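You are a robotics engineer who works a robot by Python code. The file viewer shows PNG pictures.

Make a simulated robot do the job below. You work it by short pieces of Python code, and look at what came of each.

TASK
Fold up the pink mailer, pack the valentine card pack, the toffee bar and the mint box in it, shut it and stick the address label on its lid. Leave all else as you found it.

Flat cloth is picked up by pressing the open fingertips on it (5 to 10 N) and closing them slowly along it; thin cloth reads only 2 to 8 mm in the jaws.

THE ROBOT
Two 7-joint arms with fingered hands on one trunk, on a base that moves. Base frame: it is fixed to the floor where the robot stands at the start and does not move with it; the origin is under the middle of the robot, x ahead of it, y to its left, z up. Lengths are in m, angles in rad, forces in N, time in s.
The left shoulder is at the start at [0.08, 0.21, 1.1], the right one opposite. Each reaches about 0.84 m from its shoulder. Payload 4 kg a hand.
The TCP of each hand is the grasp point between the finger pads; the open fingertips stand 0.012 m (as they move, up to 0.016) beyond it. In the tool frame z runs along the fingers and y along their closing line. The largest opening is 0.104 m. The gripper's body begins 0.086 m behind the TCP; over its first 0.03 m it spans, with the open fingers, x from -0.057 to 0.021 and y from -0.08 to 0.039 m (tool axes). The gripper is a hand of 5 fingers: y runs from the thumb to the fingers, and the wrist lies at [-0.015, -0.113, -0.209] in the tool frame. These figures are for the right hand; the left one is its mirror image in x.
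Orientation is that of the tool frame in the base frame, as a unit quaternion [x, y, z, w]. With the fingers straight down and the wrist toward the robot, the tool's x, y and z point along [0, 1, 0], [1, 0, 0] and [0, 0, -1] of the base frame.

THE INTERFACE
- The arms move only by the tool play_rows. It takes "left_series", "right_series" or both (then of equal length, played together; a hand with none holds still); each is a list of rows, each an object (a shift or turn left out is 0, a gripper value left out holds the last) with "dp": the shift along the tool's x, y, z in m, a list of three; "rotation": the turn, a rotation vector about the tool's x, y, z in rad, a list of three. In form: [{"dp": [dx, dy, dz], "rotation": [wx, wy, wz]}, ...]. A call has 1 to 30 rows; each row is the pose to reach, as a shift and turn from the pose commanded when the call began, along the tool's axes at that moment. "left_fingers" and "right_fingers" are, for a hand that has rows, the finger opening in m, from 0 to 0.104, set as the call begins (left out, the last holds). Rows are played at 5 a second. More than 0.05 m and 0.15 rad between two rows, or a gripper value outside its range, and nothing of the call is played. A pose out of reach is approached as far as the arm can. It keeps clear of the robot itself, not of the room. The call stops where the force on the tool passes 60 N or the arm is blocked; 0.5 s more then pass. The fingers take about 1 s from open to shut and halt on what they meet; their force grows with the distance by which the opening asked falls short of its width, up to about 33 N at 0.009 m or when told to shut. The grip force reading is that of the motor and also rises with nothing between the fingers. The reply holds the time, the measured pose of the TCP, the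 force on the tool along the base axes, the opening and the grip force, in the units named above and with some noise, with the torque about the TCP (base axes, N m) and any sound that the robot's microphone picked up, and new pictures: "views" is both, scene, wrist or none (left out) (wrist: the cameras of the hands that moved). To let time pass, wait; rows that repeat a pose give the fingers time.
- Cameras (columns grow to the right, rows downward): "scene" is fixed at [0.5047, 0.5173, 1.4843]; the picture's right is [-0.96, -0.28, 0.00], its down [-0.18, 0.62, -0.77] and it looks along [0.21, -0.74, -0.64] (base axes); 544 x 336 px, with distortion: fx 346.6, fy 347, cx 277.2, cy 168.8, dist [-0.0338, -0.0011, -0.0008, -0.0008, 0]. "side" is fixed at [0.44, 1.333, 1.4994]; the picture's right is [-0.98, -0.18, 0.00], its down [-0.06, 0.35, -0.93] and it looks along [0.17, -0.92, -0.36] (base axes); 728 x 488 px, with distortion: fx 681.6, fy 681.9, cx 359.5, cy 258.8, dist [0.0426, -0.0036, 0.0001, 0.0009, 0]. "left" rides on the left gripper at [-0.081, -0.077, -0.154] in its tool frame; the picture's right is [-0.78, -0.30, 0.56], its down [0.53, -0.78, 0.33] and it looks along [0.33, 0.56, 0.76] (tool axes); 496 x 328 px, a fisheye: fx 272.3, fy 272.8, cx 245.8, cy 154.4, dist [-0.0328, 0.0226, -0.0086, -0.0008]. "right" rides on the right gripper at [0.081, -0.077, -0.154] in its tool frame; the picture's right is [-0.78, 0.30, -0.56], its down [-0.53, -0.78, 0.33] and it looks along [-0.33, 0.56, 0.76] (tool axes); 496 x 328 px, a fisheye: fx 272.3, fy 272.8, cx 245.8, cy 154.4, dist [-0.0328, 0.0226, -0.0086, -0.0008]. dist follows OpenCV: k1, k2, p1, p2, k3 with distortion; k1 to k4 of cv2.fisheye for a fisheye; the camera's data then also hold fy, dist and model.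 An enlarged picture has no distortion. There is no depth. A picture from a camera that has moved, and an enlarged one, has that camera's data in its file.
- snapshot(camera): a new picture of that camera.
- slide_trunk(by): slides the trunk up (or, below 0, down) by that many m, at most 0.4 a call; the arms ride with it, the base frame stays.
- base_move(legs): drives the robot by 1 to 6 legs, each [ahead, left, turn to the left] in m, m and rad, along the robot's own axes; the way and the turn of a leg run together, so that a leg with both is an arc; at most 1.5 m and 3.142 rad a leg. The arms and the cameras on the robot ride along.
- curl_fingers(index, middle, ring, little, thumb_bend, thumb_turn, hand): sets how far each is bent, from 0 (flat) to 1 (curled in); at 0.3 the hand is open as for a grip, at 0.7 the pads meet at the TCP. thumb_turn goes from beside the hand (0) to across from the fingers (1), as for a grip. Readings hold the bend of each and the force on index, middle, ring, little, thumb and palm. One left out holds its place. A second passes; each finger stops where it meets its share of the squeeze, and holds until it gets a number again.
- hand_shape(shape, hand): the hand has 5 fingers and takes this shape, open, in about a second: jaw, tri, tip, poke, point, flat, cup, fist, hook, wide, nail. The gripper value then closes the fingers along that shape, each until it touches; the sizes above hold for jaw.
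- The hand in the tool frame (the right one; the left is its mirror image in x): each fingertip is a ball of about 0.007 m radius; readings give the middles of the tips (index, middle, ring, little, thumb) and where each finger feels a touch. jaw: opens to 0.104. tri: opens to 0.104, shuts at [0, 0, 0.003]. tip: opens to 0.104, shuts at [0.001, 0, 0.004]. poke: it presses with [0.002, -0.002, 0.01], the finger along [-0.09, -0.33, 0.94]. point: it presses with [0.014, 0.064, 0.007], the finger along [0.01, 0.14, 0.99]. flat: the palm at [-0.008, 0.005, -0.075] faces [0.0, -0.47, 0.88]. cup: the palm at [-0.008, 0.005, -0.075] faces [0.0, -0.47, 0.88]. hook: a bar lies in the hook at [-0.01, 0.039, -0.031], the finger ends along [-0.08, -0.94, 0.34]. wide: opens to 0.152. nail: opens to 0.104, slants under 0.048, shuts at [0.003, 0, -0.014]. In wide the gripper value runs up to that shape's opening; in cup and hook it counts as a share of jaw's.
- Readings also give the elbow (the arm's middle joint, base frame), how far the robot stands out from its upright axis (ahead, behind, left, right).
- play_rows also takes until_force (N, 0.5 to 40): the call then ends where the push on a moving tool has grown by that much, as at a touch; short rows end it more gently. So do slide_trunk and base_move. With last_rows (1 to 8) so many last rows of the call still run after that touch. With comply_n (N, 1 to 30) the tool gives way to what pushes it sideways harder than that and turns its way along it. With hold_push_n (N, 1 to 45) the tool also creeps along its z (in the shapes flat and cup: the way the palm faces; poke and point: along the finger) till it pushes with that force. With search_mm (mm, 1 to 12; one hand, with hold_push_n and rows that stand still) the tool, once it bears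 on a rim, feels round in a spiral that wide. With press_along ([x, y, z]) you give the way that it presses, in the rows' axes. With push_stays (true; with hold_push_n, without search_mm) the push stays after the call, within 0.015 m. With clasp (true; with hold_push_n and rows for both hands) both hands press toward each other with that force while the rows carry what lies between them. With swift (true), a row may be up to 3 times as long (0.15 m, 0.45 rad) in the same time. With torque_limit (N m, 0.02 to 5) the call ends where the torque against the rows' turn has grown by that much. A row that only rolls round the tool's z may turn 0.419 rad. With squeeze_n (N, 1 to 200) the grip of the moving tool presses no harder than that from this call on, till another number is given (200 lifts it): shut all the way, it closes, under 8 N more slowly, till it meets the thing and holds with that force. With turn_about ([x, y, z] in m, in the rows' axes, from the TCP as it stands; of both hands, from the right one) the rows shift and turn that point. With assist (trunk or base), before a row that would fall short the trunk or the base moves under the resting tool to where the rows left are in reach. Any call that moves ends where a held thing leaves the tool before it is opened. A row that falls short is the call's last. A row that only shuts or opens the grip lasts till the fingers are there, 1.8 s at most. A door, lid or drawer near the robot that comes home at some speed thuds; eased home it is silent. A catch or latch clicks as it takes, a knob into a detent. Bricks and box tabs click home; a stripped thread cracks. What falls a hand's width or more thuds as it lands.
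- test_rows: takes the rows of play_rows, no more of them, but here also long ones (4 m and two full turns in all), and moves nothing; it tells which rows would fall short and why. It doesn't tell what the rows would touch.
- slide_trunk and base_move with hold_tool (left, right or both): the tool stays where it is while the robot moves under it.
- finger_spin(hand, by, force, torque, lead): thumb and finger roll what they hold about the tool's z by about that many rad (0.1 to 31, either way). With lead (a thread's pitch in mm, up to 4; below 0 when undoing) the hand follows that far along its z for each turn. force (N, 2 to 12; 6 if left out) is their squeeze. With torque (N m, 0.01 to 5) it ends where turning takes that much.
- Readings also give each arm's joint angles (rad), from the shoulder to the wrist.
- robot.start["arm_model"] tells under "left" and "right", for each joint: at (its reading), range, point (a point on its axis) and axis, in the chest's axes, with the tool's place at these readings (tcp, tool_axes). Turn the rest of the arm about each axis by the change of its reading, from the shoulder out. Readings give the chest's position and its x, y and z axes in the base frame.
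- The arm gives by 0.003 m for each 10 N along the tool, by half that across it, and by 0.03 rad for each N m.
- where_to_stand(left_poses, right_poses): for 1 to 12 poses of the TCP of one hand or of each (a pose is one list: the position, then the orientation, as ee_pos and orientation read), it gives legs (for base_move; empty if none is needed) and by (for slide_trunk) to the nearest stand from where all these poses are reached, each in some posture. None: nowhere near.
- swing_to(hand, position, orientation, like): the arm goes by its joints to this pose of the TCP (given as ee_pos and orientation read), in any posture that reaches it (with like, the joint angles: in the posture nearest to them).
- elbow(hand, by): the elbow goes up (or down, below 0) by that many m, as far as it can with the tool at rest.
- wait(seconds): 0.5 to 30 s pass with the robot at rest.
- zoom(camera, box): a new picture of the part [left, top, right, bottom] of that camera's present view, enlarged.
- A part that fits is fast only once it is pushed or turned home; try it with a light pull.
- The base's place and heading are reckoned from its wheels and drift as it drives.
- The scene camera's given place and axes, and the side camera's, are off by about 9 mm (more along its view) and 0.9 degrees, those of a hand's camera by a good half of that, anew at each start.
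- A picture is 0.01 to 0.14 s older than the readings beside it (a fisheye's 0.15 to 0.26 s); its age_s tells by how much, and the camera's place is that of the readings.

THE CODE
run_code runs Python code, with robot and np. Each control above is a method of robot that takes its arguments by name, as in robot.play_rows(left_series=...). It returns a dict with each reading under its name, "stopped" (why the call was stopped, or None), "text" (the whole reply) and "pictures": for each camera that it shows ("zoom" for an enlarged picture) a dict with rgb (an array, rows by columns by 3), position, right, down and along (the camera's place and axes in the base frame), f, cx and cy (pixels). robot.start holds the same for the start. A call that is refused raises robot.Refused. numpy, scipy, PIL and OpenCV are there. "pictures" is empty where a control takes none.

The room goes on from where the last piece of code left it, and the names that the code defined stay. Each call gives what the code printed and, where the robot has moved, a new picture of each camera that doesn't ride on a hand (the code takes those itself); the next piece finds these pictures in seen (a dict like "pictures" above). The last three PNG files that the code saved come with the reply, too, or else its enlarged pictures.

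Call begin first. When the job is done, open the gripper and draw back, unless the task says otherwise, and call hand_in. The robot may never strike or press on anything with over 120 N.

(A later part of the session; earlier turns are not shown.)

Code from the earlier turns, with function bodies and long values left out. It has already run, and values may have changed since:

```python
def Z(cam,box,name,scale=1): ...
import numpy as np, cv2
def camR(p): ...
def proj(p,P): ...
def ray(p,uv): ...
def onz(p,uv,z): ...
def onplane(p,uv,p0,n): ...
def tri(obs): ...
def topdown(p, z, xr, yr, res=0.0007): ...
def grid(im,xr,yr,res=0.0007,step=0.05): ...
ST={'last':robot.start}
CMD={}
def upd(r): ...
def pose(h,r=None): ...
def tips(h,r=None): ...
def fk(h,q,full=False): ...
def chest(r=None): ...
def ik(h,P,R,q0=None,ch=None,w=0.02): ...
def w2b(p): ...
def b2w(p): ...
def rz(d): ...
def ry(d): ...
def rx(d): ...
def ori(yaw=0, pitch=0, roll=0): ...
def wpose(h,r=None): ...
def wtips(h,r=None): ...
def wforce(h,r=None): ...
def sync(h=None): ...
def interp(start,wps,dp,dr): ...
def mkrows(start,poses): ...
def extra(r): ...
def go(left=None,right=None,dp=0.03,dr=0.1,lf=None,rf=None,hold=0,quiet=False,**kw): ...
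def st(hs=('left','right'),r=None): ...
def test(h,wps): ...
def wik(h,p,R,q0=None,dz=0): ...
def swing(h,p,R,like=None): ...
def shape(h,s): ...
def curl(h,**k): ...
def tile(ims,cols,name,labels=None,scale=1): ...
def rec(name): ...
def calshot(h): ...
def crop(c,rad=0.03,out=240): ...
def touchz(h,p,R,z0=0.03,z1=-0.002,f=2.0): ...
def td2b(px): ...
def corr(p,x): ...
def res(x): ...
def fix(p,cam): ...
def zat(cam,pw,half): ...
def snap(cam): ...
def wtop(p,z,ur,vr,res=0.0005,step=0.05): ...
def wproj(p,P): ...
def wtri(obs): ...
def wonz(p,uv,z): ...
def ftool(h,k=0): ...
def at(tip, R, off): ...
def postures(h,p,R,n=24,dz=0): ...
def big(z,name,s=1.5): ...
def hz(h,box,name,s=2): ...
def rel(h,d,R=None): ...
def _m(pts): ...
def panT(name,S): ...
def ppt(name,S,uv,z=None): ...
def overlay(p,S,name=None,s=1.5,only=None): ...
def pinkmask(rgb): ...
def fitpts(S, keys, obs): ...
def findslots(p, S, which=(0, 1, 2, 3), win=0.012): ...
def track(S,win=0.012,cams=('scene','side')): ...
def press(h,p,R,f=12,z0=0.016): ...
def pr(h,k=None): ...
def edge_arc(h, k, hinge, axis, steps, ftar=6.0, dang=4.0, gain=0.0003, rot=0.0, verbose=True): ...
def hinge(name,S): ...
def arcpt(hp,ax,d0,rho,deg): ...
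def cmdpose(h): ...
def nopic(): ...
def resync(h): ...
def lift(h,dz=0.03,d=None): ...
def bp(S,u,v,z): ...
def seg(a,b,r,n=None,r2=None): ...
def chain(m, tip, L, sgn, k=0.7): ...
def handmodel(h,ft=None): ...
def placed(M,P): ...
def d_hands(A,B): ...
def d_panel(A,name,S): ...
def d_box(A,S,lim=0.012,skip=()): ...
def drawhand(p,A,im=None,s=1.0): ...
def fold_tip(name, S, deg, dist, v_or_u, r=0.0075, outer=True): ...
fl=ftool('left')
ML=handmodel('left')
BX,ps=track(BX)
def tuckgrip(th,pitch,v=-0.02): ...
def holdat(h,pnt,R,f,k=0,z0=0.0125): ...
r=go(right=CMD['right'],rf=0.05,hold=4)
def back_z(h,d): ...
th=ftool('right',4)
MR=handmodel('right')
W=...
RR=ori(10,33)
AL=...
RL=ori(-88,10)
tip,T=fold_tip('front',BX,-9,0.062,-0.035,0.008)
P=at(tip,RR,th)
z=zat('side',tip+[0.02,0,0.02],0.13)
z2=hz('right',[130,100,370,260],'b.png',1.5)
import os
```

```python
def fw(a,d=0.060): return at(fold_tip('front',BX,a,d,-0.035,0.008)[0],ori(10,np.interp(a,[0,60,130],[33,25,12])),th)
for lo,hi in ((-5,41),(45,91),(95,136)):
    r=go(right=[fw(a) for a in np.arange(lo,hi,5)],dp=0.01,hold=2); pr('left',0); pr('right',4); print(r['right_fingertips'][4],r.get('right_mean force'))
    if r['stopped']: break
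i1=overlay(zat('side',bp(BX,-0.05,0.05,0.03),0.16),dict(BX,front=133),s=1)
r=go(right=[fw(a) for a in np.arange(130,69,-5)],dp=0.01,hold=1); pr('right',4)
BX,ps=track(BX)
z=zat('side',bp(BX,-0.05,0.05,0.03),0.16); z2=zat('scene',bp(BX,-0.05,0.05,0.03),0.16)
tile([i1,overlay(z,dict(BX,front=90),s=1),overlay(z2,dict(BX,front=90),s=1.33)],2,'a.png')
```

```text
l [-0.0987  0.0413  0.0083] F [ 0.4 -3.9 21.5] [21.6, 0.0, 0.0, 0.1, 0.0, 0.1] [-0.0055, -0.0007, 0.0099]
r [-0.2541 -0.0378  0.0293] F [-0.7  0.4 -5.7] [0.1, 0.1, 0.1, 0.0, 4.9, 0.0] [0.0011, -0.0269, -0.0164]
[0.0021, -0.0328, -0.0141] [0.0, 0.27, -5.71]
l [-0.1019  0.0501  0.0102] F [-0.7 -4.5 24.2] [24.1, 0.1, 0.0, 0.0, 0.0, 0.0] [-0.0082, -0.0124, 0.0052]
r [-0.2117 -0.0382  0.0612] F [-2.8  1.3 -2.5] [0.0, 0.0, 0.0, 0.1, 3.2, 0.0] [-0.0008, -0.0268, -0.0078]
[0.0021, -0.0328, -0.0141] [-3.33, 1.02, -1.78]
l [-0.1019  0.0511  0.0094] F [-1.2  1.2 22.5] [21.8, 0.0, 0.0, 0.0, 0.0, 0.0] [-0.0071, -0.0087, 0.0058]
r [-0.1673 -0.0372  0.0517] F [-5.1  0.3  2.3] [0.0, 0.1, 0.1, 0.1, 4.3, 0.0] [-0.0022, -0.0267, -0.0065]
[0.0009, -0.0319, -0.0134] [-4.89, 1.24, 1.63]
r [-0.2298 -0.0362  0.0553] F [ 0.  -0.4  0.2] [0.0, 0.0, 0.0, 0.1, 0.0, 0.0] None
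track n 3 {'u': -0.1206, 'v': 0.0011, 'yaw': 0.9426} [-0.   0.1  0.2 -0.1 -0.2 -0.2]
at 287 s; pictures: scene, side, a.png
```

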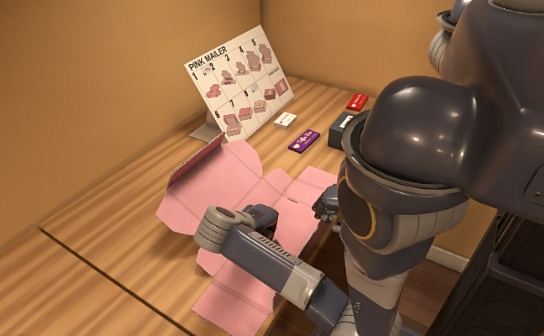

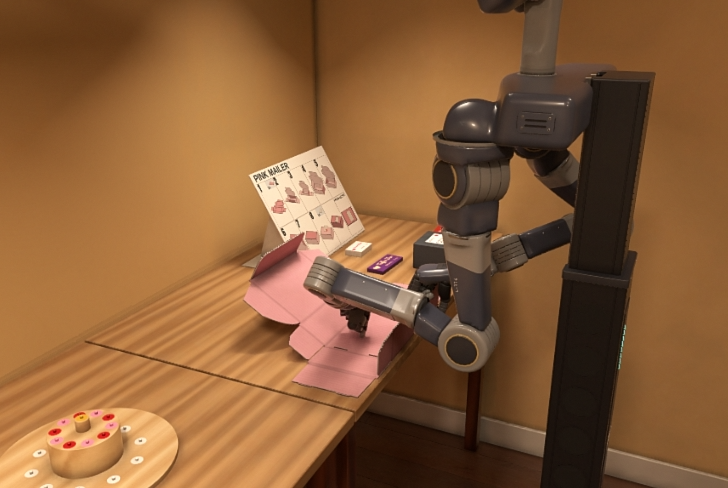

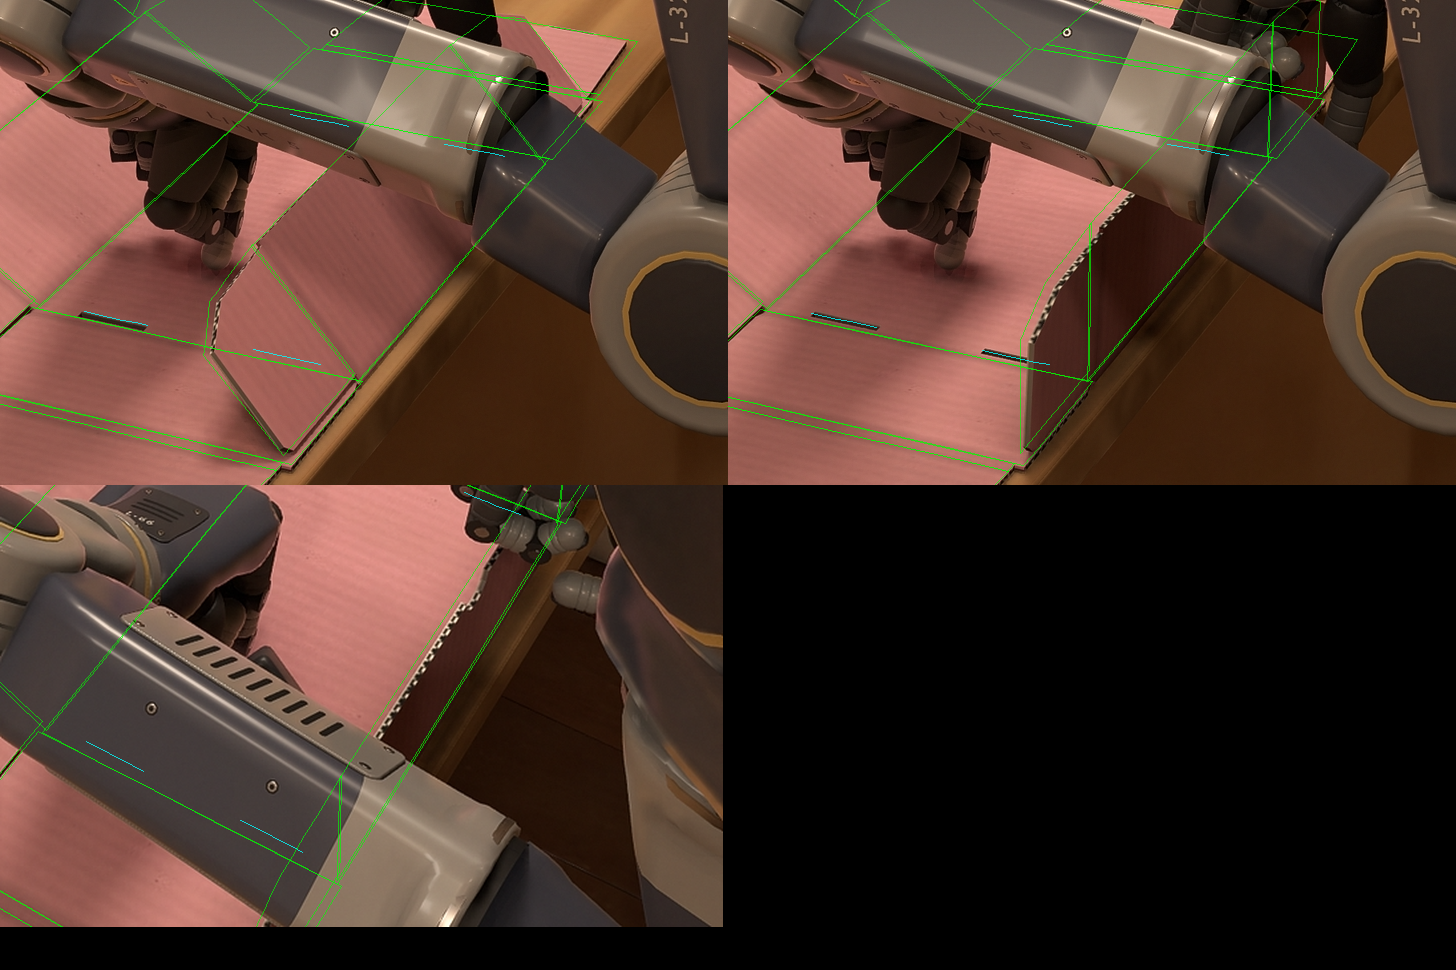

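```python
BX['front']=88
go(right=[rel('right',(-0.005,0,0.05)),((-0.15,-0.1,0.2),ori(10,5))])
lift('left',0.08)
shape('right','hook'); upd(robot.wait(seconds=0.5)); print(ST['last']['right_fingertips']); MR=handmodel('right'); mid=ftool('right',1); idx=ftool('right',0)
for (ul,vl,ly,lp) in [(0.0,0.18,-70,15),(-0.02,0.18,-70,20),(0.0,0.215,-70,10),(0.02,0.225,-70,10),(0.0,0.225,-50,10)]:
    AL=placed(ML,at(bp(BX,ul,vl,0.0095),ori(ly,lp),fl))
    print(ul,vl,ly,[(a,[x for x in d_box(AL,dict(BX,back=a,lid=10),0.012) if x[1]!='index' or x[2] not in('table','outL','inL','topL')][:2]) for a in (90,115,135)])
def lidhook(th_,lid,pitch,s=0.136,v=0.03):
    T=dict(BX,back=th_,lid=lid); tip=ppt('lid',T,(0.149+s,v),z=-0.0075); return at(tip,ori(0,pitch),idx),T
for th_,lid,pits in [(28,0,(-20,-35,-50)),(50,5,(-10,-25,-40)),(75,9,(0,-15,-30)),(100,10,(0,-15,15)),(133,10,(0,15,30))]:
    for pit in pits:
        P,T=lidhook(th_,lid,pit); q,e1,e2=wik('right',*P); print(th_,pit,d_box(placed(MR,P),T,0.006),np.round(q,1),round(e1,4))
```

```text
> right hand out of reach, approached as far as the arm can: row 6 (row 6: the arm would meet the robot's body; short by 0.027 m and 0.07 rad)
  ! off target right [-0.021   0.0272 -0.0387] 0.1324026866677757
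[[0.0084, 0.0339, -0.0165], [-0.011, 0.0373, -0.0098], [-0.0278, 0.031, -0.0147], [-0.0456, 0.0213, -0.03], [0.0484, 0.0494, -0.0418]]
0.0 0.18 -70 [(90, []), (115, [(1, 'little', 'earBL'), (10, 'ring', 'earBL')]), (135, [(-6, 'ring', 'earBL'), (0, 'little', 'earBL')])]
-0.02 0.18 -70 [(90, []), (115, []), (135, [(-6, 'index', 'dustL'), (-1, 'palm', 'dustL')])]
0.0 0.215 -70 [(90, []), (115, []), (135, [(9, 'ring', 'earBL')])]
0.02 0.225 -70 [(90, []), (115, []), (135, [(9, 'middle', 'earBL')])]
0.0 0.225 -50 [(90, []), (115, []), (135, [])]
28 -20 [(-10, 'thumb', 'tuck'), (-8, 'palm', 'tuck'), (-7, 'little', 'tuck'), (-6, 'little', 'lid'), (-1, 'ring', 'lid'), (0, 'index', 'lid'), (6, 'index', 'tuck')] [-0.4  0.9 -0.1  1.  -0.  -1.6  0.5] 0.0001
28 -35 [(-7, 'little', 'lid'), (-7, 'little', 'tuck'), (-2, 'ring', 'lid'), (0, 'index', 'lid'), (0, 'thumb', 'tuck'), (6, 'middle', 'lid')] [-0.4  1.1 -0.   0.6  0.  -1.7  0.4] 0.0001
28 -50 [(-7, 'little', 'lid'), (-6, 'little', 'tuck'), (-3, 'ring', 'lid'), (0, 'index', 'lid'), (5, 'middle', 'lid')] [-0.4  1.4  0.1  0.  -0.  -1.6  0.4] 0.0077
50 -10 [(-7, 'little', 'lid'), (-7, 'little', 'tuck'), (-2, 'ring', 'lid'), (0, 'index', 'lid'), (3, 'thumb', 'tuck'), (6, 'middle', 'lid')] [-0.5  0.7 -0.2  1.5 -0.1 -1.8  0.6] 0.0
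50 -25 [(-7, 'little', 'lid'), (-6, 'little', 'tuck'), (-3, 'ring', 'lid'), (0, 'index', 'lid'), (4, 'middle', 'lid')] [-0.5  0.9 -0.1  1.2 -0.  -1.9  0.5] 0.0
50 -40 [(-8, 'little', 'tuck'), (-5, 'little', 'lid'), (-4, 'ring', 'lid'), (0, 'index', 'lid'), (3, 'middle', 'lid')] [-0.3  1.1 -0.3  0.9  0.3 -2.   0.6] 0.0001
75 0 [(-7, 'little', 'tuck'), (-6, 'little', 'lid'), (-3, 'ring', 'lid'), (0, 'index', 'lid'), (4, 'middle', 'lid')] [-0.6  0.5 -0.3  1.9 -0.3 -2.   0.7] 0.0
75 -15 [(-7, 'little', 'tuck'), (-5, 'little', 'lid'), (-4, 'ring', 'lid'), (0, 'index', 'lid'), (2, 'middle', 'lid')] [ 0.   1.  -1.1  1.7  0.6 -2.   1.2] 0.0001
75 -30 [(-4, 'little', 'tuck'), (-4, 'ring', 'lid'), (-3, 'little', 'lid'), (0, 'index', 'lid'), (0, 'middle', 'lid'), (6, 'ring', 'tuck')] [ 0.   1.2 -1.   1.5  1.  -2.   1.2] 0.0001
100 0 [(-4, 'little', 'tuck'), (-4, 'ring', 'lid'), (-3, 'little', 'lid'), (0, 'index', 'lid'), (1, 'middle', 'lid'), (6, 'ring', 'tuck')] [-1.3  0.4  0.2  2.1 -0.7 -2.   0.6] 0.0001
100 -15 [(-4, 'ring', 'lid'), (-1, 'little', 'lid'), (-1, 'little', 'tuck'), (-1, 'middle', 'lid'), (0, 'index', 'lid'), (5, 'ring', 'tuck')] [-1.6  0.7  0.8  2.  -0.9 -2.   0.2] 0.0001
100 15 [(-7, 'little', 'tuck'), (-5, 'little', 'lid'), (-4, 'ring', 'lid'), (0, 'index', 'lid'), (3, 'middle', 'lid')] [-0.6  0.2 -0.7  2.1 -0.8 -1.9  0.9] 0.0
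133 0 [(-4, 'ring', 'lid'), (-3, 'middle', 'lid'), (0, 'index', 'lid'), (4, 'little', 'lid'), (4, 'ring', 'tuck'), (5, 'little', 'tuck')] [-1.9  0.1  0.4  2.2 -0.8 -2.   1. ] 0.0024
133 15 [(-4, 'ring', 'lid'), (-2, 'middle', 'lid'), (0, 'index', 'lid'), (1, 'little', 'lid'), (1, 'little', 'tuck'), (5, 'ring', 'tuck')] [-0.  -0.5 -1.4  2.1 -1.3 -1.5  1. ] 0.0
133 30 [(-4, 'ring', 'lid'), (-3, 'little', 'tuck'), (-2, 'little', 'lid'), (0, 'index', 'lid'), (0, 'middle', 'lid'), (5, 'ring', 'tuck')] [-0.5 -0.3 -1.1  2.  -1.4 -1.6  1.3] 0.0
at 293 s; pictures: scene, side
```

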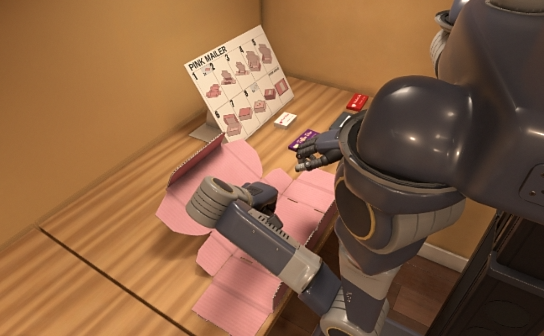

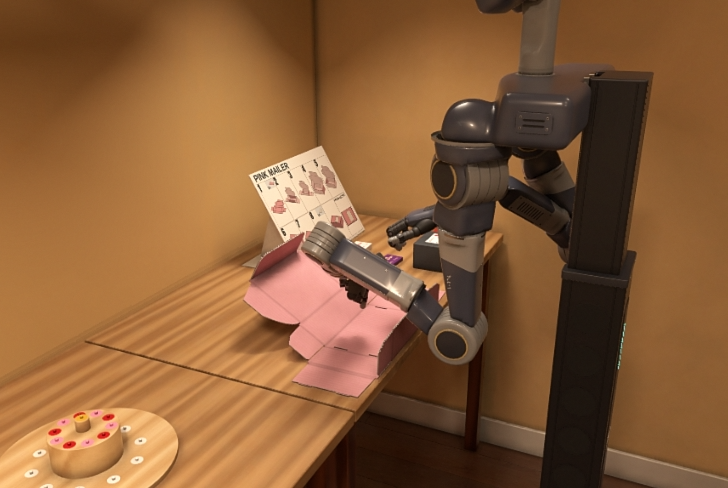

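```python
r=upd(robot.slide_trunk(by=0.16)); resync('left'); resync('right'); st()
r=curl('right',little=0.0); upd(robot.wait(seconds=0.5)); MR=handmodel('right'); idx=ftool('right',0); print(ST['last']['right_fingertips'])
def hk(a,s=0.134,v=0.02):
    lid=np.interp(a,[30,72,135],[0,10,10]); pit=np.interp(a,[28,50,75,100,135],[-35,-22,-5,10,25])
    T=dict(BX,back=a,lid=lid); tip=ppt('lid',T,(0.149+s,v),z=-0.0095); return at(tip,ori(0,pit),idx),T
P0=hk(26)[0]; n0=panT('lid',dict(BX,back=26))[0].apply([1,0,0])
pre=[((0.0,-0.05,0.3),ori(0,-15)),(P0[0]+n0*0.035+[0,0,0.09],P0[1]),(P0[0]+n0*0.035,P0[1]),P0]
for P in pre[1:]: print(d_box(placed(MR,P),BX,0.01))
print(test('right',pre+[hk(a)[0] for a in range(35,136,10)]).split('\n')[0])
RL=ori(-50,10); print(test('left',[at(bp(BX,0,0.225,0.1),RL,fl),at(bp(BX,0,0.225,0.01),RL,fl)]).split('\n')[0])
```

```text
left t 295.6 p [-0.0983  0.043   0.2388] err [-1.2 -0.6 -0.5] rerr [ 0.001  0.    -0.003] F [ 0.1 -0.1  0.1] w 0.0002 ff [0.1, 0.1, 0.1, 0.1, 0.1, 0.0] q [-0.602, 0.119, 0.618, 1.881, 0.789, -1.847, -1.269]
right t 295.6 p [-0.1683 -0.0729  0.32  ] err [ 2.4 -1.5 -1.1] rerr [ 0.004 -0.001 -0.002] F [-0.6  0.3  0.6] w 0.0399 ff [0.0, 0.0, 0.0, 0.0, 0.1, 0.1] q [-0.33, -0.471, -0.658, 2.522, -0.771, -1.36, 0.504]
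[[0.0074, 0.032, -0.0171], [-0.011, 0.0373, -0.0098], [-0.0278, 0.031, -0.0147], [-0.0534, 0.0695, -0.0307], [0.0484, 0.0494, -0.0418]]
[]
[]
[(2, 'thumb', 'tuck'), (7, 'thumb', 'lid')]
right hand would fall short: row 3, 4 (row 3: joint 4 at its end (1 is at the shoulder); short by 0.086 m and 0.0 rad; another posture of the arm reaches the last pose; with assist the robot looks for a place from which the rows are in reach)
every row is in reach
at 298 s; pictures: scene, side
```

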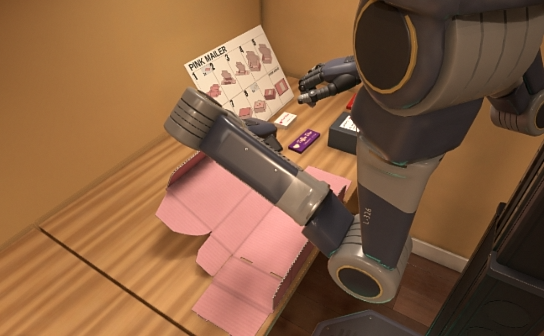

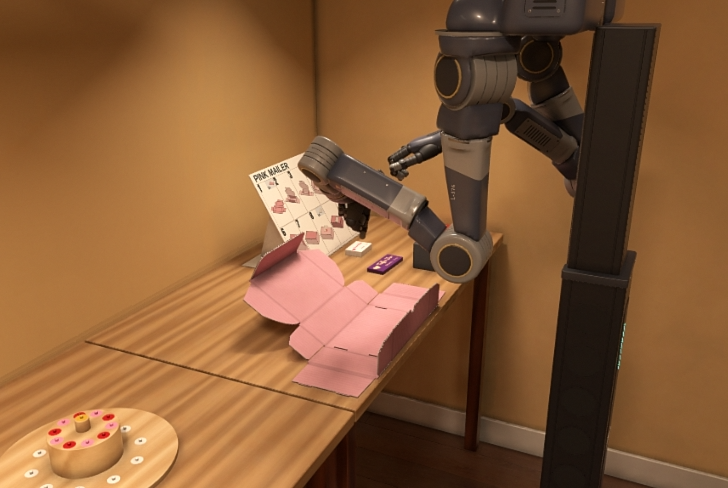

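```python
go(left=[at(bp(BX,0,0.225,0.15),RL,fl),at(bp(BX,0,0.225,0.03),RL,fl)])
shape('right','jaw'); go(right=CMD['right'],rf=0.05,hold=2)
BX,ps=track(BX)
holdat('left',bp(BX,0,0.225,0),RL,20)
z=zat('side',(0.0,0,0.08),0.26); z2=zat('scene',(0.0,0,0.08),0.26)
tile([overlay(z,BX,s=1),overlay(z2,BX,s=1.33)],2,'a.png')
P=tuckgrip(33,27,0.02)[0]
print(test('right',[(P[0]+P[1].apply([0,0,-0.05]),P[1]),P]+[tuckgrip(a,min(a*0.9-4,72),0.02)[0] for a in range(40,101,10)]).split('\n')[0])
```

```text
track n 5 {'u': -0.119, 'v': 0.0007, 'yaw': 1.2401} [ 0.8 -0.   2.1  0.5 -0.4  0.3 -1.8 -0.6 -0.7 -0.4]
l [-0.1262  0.225   0.0084] F [-2.2 -0.6 19.2] [20.0, 0.1, 0.1, 0.0, 0.0, 0.1] [-0.0047, 0.0024, 0.0093]
every row is in reach
at 307 s; pictures: scene, side, a.png
```

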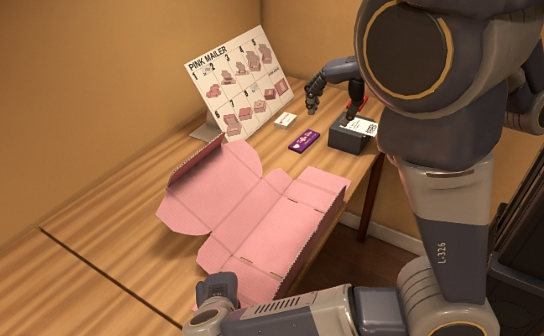

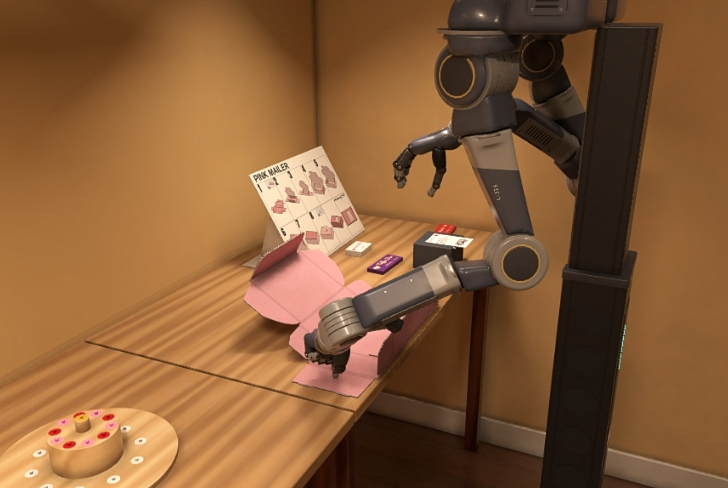

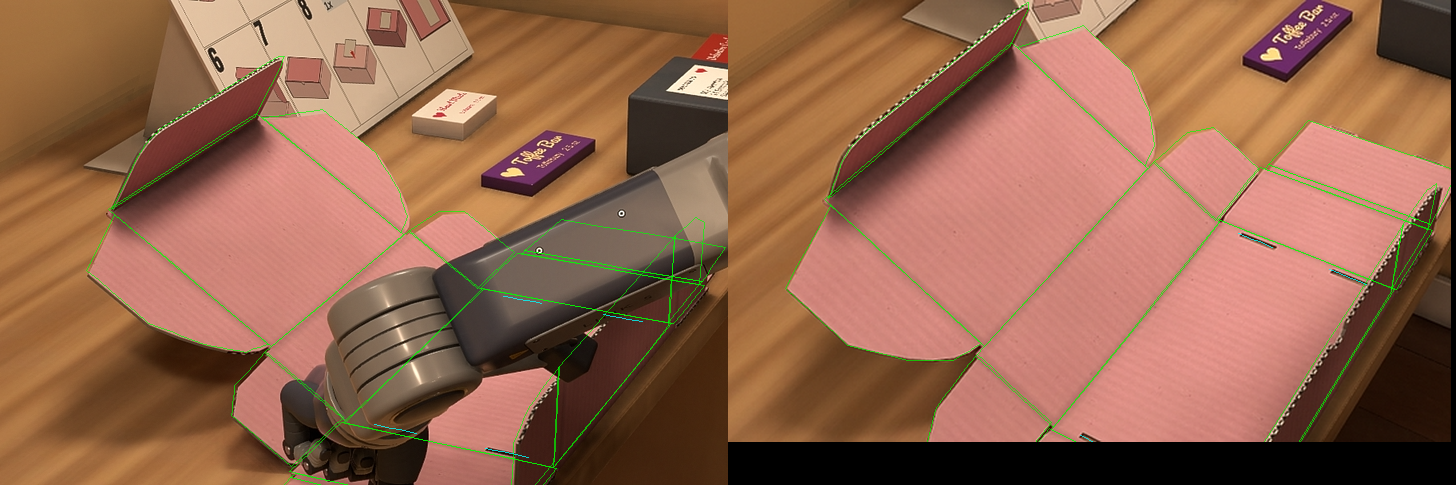

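```python
BX['tuck']=84
def tg(a): return tuckgrip(a,min(a*0.9-4,74),0.02)[0]
P=tg(33)
go(right=(P[0]+P[1].apply([0,0,-0.06]),P[1])); go(right=P,dp=0.01)
r=go(right=P,rf=0.0,squeeze_n=10,hold=4); pr('right')
r=go(right=[tg(a) for a in np.arange(36,103,3)],hold=2); pr('right'); pr('left',0); print(r.get('right_mean force'))
i1=overlay(zat('side',(-0.06,0,0.1),0.28),dict(BX,back=96,lid=9,tuck=70),s=1)
if not r['stopped']:
    r=go(right=[tg(a) for a in np.arange(99,59,-3)],hold=2); print(r.get('right_mean force'))
    go(right=CMD['right'],rf=0.05,hold=4); go(right=back_z('right',0.045))
z=zat('side',(-0.06,0,0.1),0.28)
tile([i1,overlay(z,dict(BX,back=58),s=1)],2,'a.png')
```

```text
r [0.1202 0.0247 0.1652] F [-0.1 -0.7 -0.4] [4.6, 2.1, 3.2, 0.7, 10.3, 0.0] [[0.0075, 0.0005, 0.0051], [-0.0107, -0.0009, 0.0042], [-0.0279, 0.0, 0.0013], [-0.0424, -0.0014, -0.0125], [0.0, -0.003, 0.0028]]
r [-0.1407  0.0207  0.2152] F [-0.4  2.7  3.8] [7.3, 5.5, 2.7, 0.0, 11.9, 0.0] [[0.0076, 0.0011, 0.0064], [-0.0137, 0.002, 0.0074], [-0.0273, -0.001, 0.0022], None, [-0.0004, -0.0062, -0.0028]]
l [-0.1226  0.2223  0.0096] F [-1.8 -2.5 19.2] [19.1, 0.0, 0.0, 0.0, 0.0, 0.1] [-0.0047, 0.0025, 0.0105]
[0.64, 2.73, 3.42]
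[0.27, 0.33, 0.26]
at 328 s; pictures: scene, side, a.png
```

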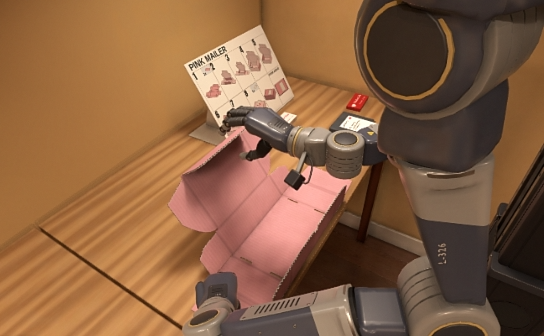

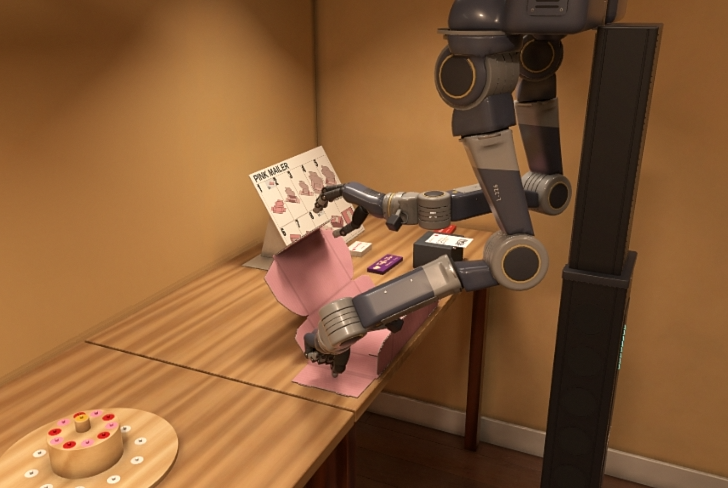

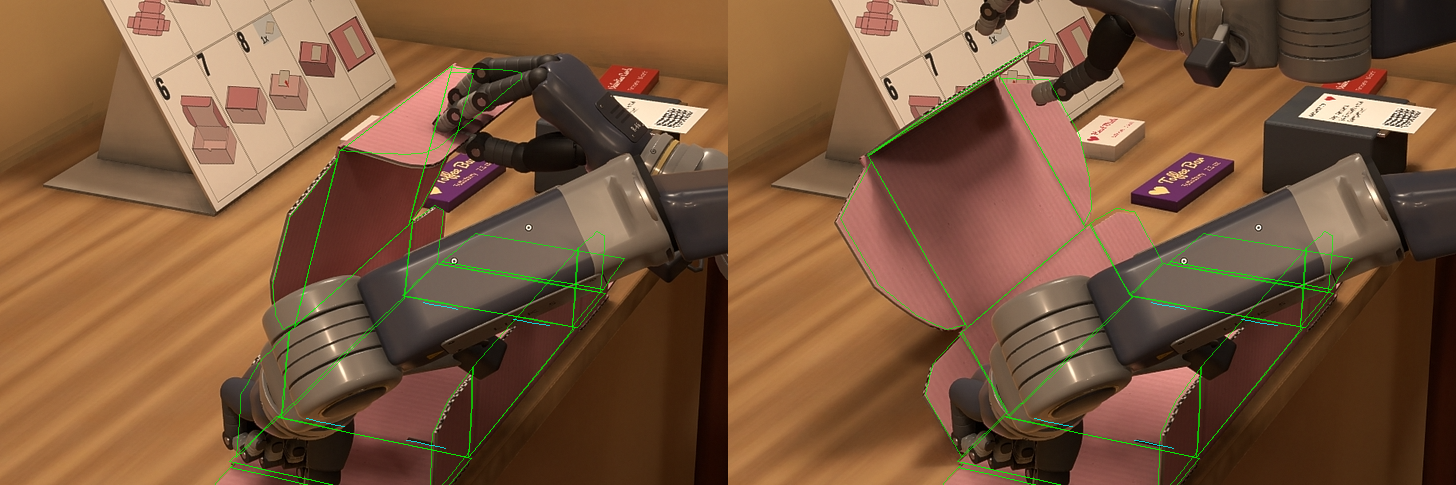

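```python
BX['back']=57
go(right=((0.0,0.0,0.3),ori(0,10)))
shape('right','hook'); r=curl('right',little=0.0); upd(robot.wait(seconds=0.5)); MR=handmodel('right'); idx=ftool('right',0)
def hk(a,s=0.134,v=0.03):
    lid=np.interp(a,[57,96,135],[0,9,10]); pit=np.interp(a,[50,75,100,135],[-18,-5,10,25])
    T=dict(BX,back=a,lid=lid); tip=ppt('lid',T,(0.149+s,v),z=-0.0095); return at(tip,ori(BX['yaw'],pit),idx),T
P0=hk(53)[0]; n0=panT('lid',dict(BX,back=53))[0].apply([1,0,0])
pre=[(P0[0]+n0*0.035+[0,0,0.06],P0[1]),(P0[0]+n0*0.03,P0[1]),P0]
for P in pre: print(d_box(placed(MR,P),BX,0.01))
t=test('right',pre+[hk(a)[0] for a in range(60,131,10)]).split('\n')[0]; print(t)
AL=placed(ML,wpose('left')); print([(a,d_hands(AL,placed(MR,hk(a)[0])),d_box(AL,hk(a)[1],0.015)[2:]) for a in (100,115,130)])
if t.startswith('every'):
    go(right=pre[:1]); go(right=pre[1:],dp=0.012); pr('right',0)
    r=go(right=[hk(a)[0] for a in np.arange(56,111,3)],hold=2); pr('right',0); pr('left',0); print(r.get('right_mean force'))
    z=zat('side',(-0.1,0,0.1),0.28); z2=zat('scene',(-0.1,0,0.1),0.28)
    tile([overlay(z,hk(110)[1],s=1),overlay(z2,hk(110)[1],s=1.33)],2,'a.png')
```

```text
[]
[]
[(8, 'thumb', 'tuck'), (10, 'thumb', 'lid')]
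every row is in reach
[(100, (185, np.str_('palm'), np.str_('thumb')), []), (115, (167, np.str_('cam'), np.str_('cam')), []), (130, (159, np.str_('cam'), np.str_('cam')), [])]
r [0.0899 0.034  0.1594] F [0.2 0.3 0.3] [0.1, 0.1, 0.1, 0.0, 0.2, 0.0] None
r [-0.1262  0.031   0.1921] F [1.5 0.2 1.1] [0.0, 0.1, 0.8, 0.0, 0.0, 0.1] None
l [-0.124   0.2241  0.0084] F [-4.9  3.3 20.4] [20.0, 0.0, 0.1, 0.1, 0.0, 0.0] [-0.0053, 0.0041, 0.0109]
[0.9, -0.39, 0.44]
at 343 s; pictures: scene, side, a.png
```

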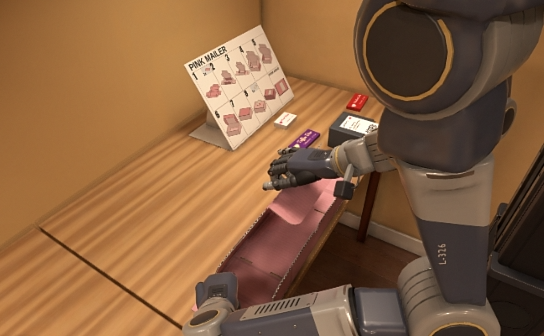

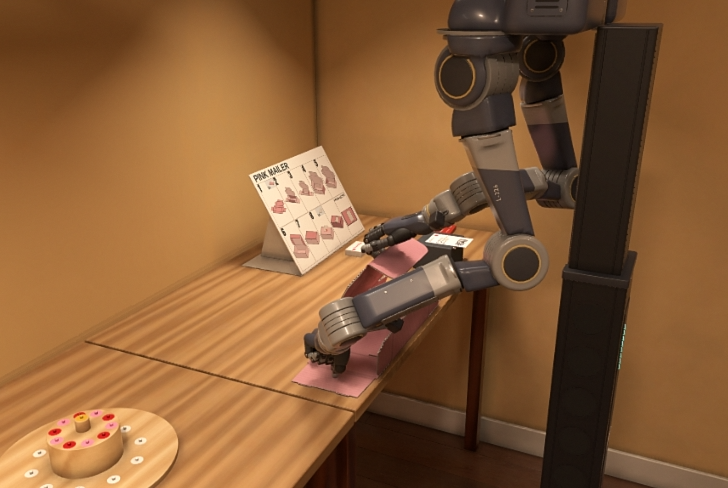

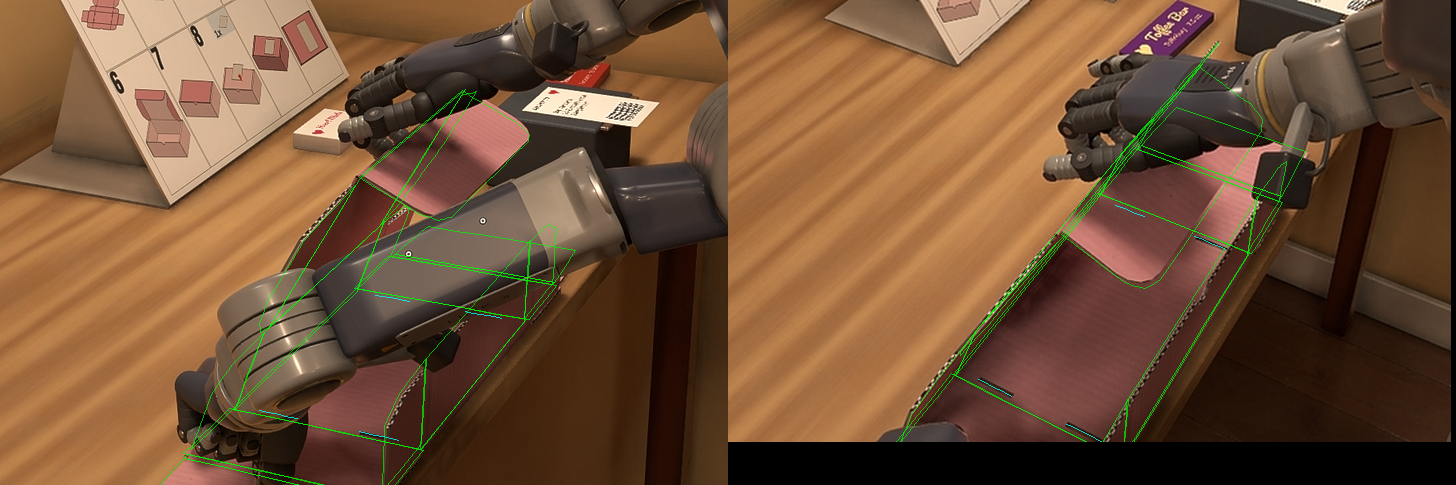

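```python
r=go(right=[hk(a)[0] for a in np.arange(113,129,3)],hold=2); pr('right',0); print(r.get('right_mean force'))
i1=overlay(zat('side',(-0.1,0,0.1),0.28),hk(128)[1],s=1)
r=go(right=[hk(a)[0] for a in np.arange(125,73,-3)],hold=1); pr('right',0)
go(right=rel('right',(0.01,0,0.06)))
BX['back']=87
z=zat('side',(-0.1,0,0.1),0.28); z2=zat('scene',(-0.1,0,0.1),0.28)
tile([i1,overlay(z,BX,s=1),overlay(z2,BX,s=1.33)],2,'a.png')
```

```text
r [-0.1798  0.0289  0.1568] F [0.6 0.2 1.1] [0.0, 0.1, 1.1, 0.0, 0.0, 0.0] None
[0.44, -0.36, 0.38]
r [0.0155 0.0342 0.1996] F [ 0.1 -0.3  0.5] [0.0, 0.0, 0.0, 0.0, 0.0, 0.0] None
at 351 s; pictures: scene, side, a.png
```

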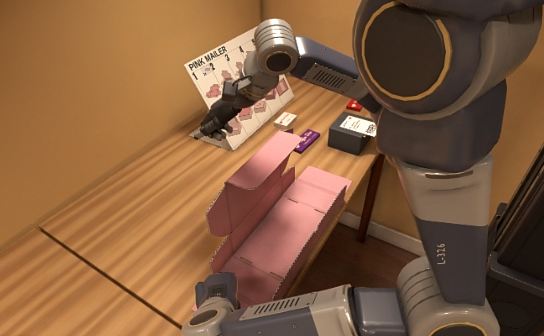

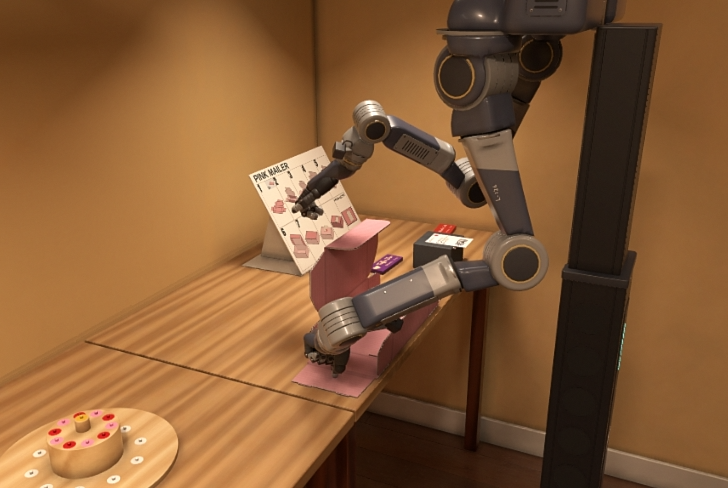

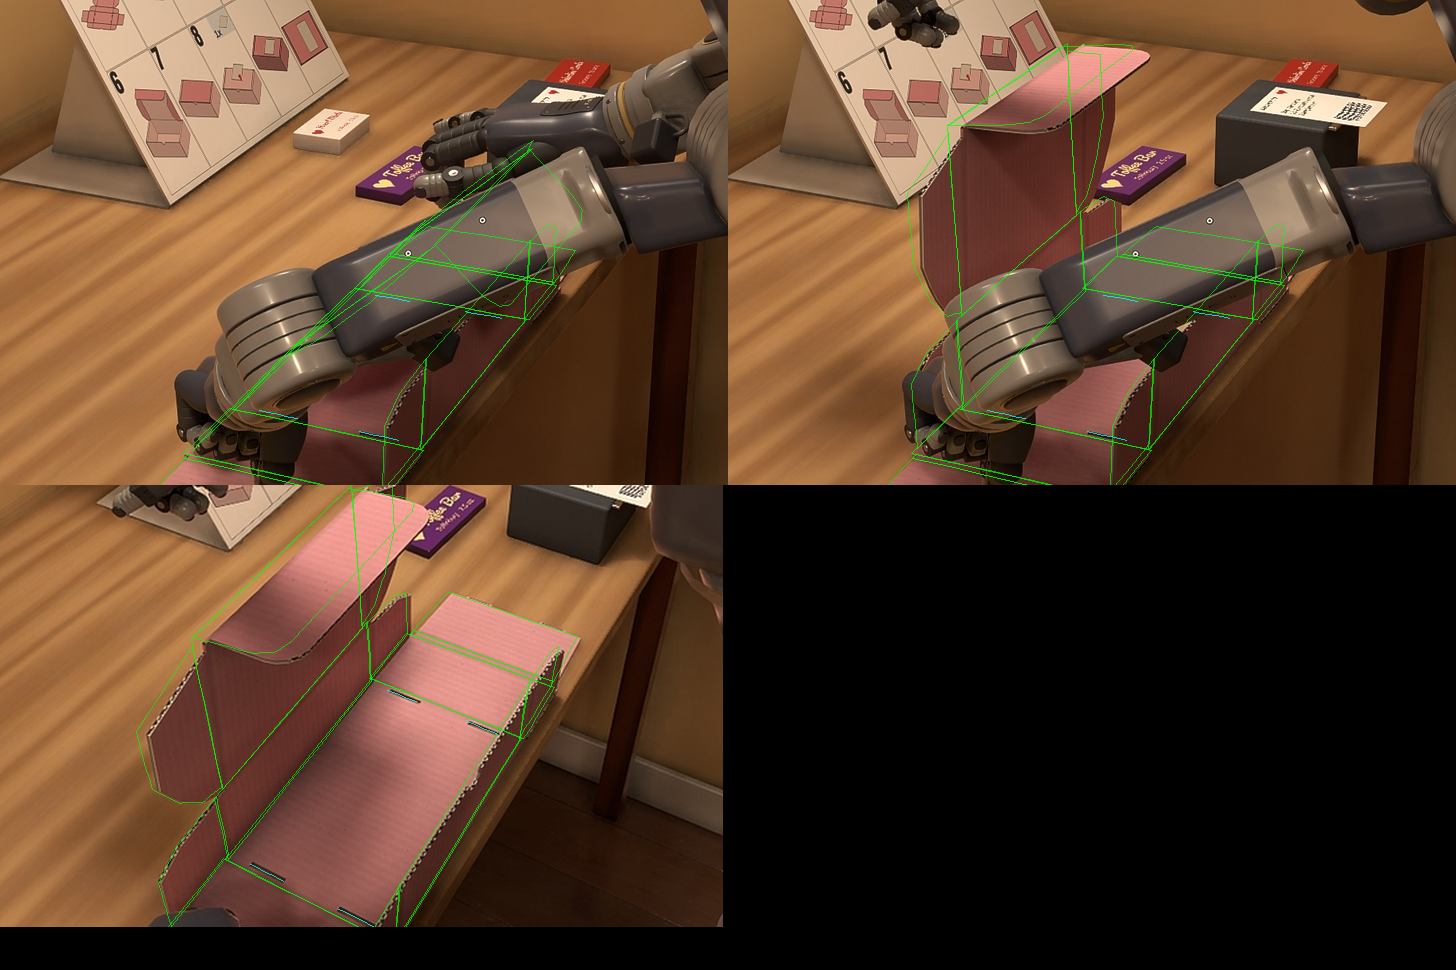

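```python
lift('left',0.06)
go(left=((-0.2,0.42,0.12),ori(-10,10)),right=[((0.0,-0.15,0.3),ori(0,0)),((-0.1,-0.25,0.22),ori(20,0))])
BX,ps=track(BX)
BX.update(back=88,lid=2.5,tuck=84)
z=zat('side',bp(BX,0.03,0.1,0.11),0.17); z2=zat('scene',bp(BX,0.0,0.05,0.1),0.21)
overlay(z,BX,'a.png',s=1.6); overlay(z2,BX,'b.png',s=2.2)
```

```text
track n 5 {'u': -0.1186, 'v': 0.0, 'yaw': 0.6979} [ 1.8  0.9  1.7  0.6 -0.6 -0.5 -1.6 -0.7 -1.3 -0.5]
at 355 s; pictures: scene, side, a.png, b.png
```

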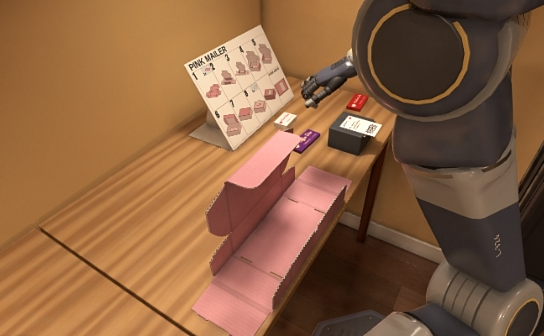

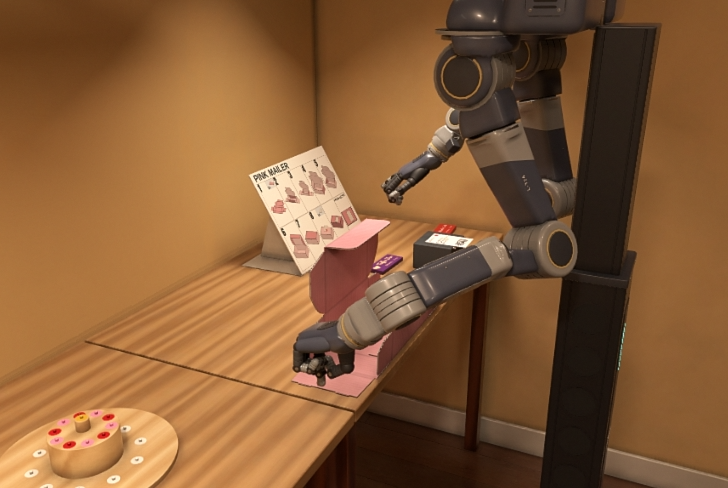

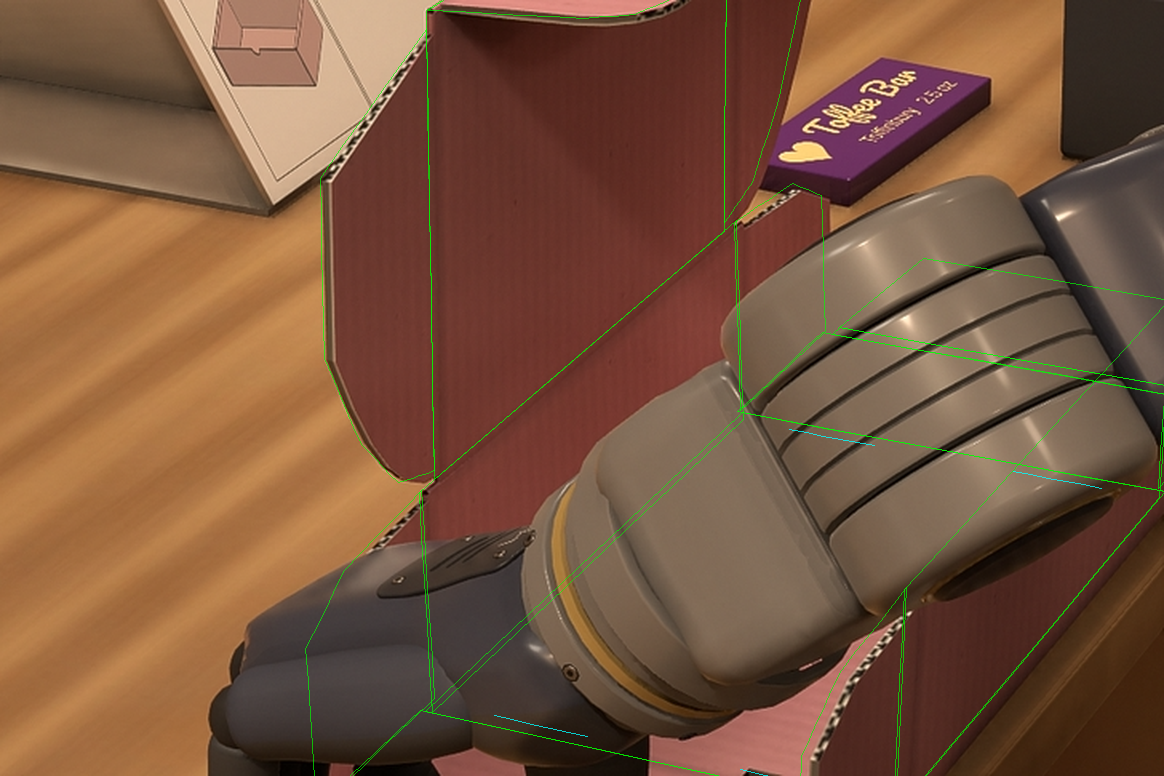

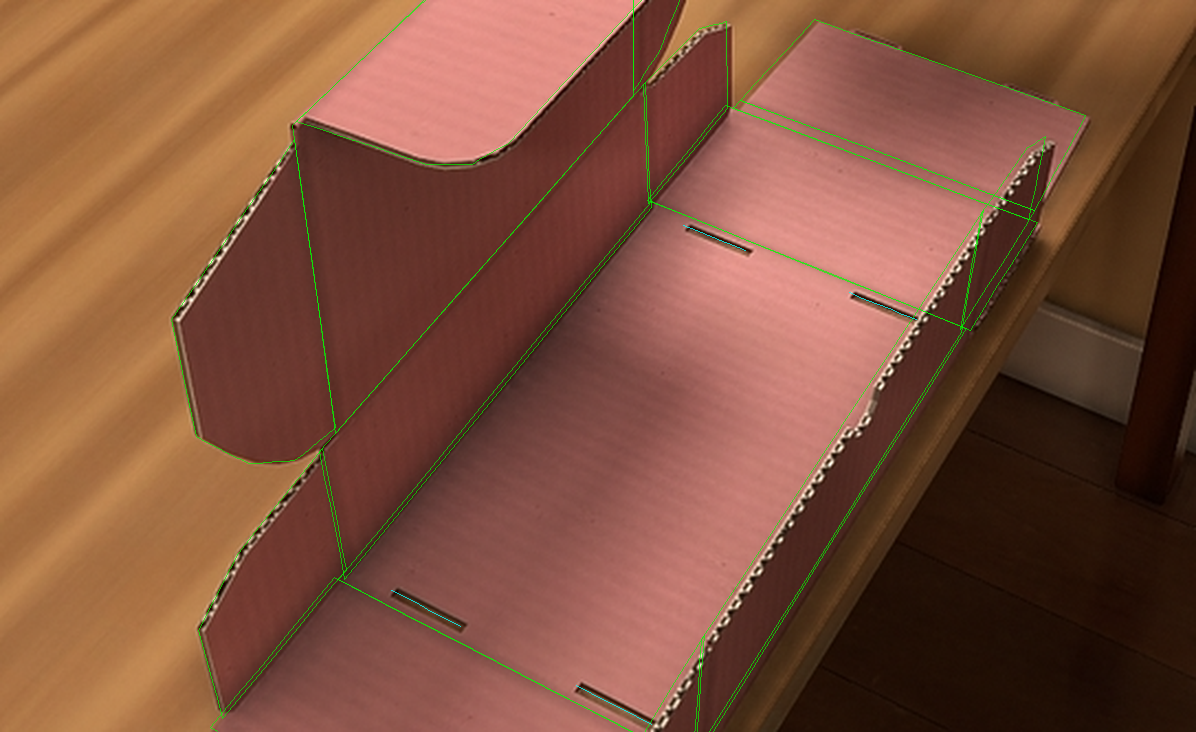

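```python
BX.update(u=-0.120,back=88.5,lid=2)
go(right=((0.0,-0.12,0.36),ori(20,0)))
za=zat('side',(-0.05,-0.52,0.03),0.2); zb=zat('scene',(-0.05,-0.52,0.03),0.24)
big(za,'a.png',1.5); big(zb,'b.png',2)
```

```text
at 358 s; pictures: scene, side, a.png, b.png
```

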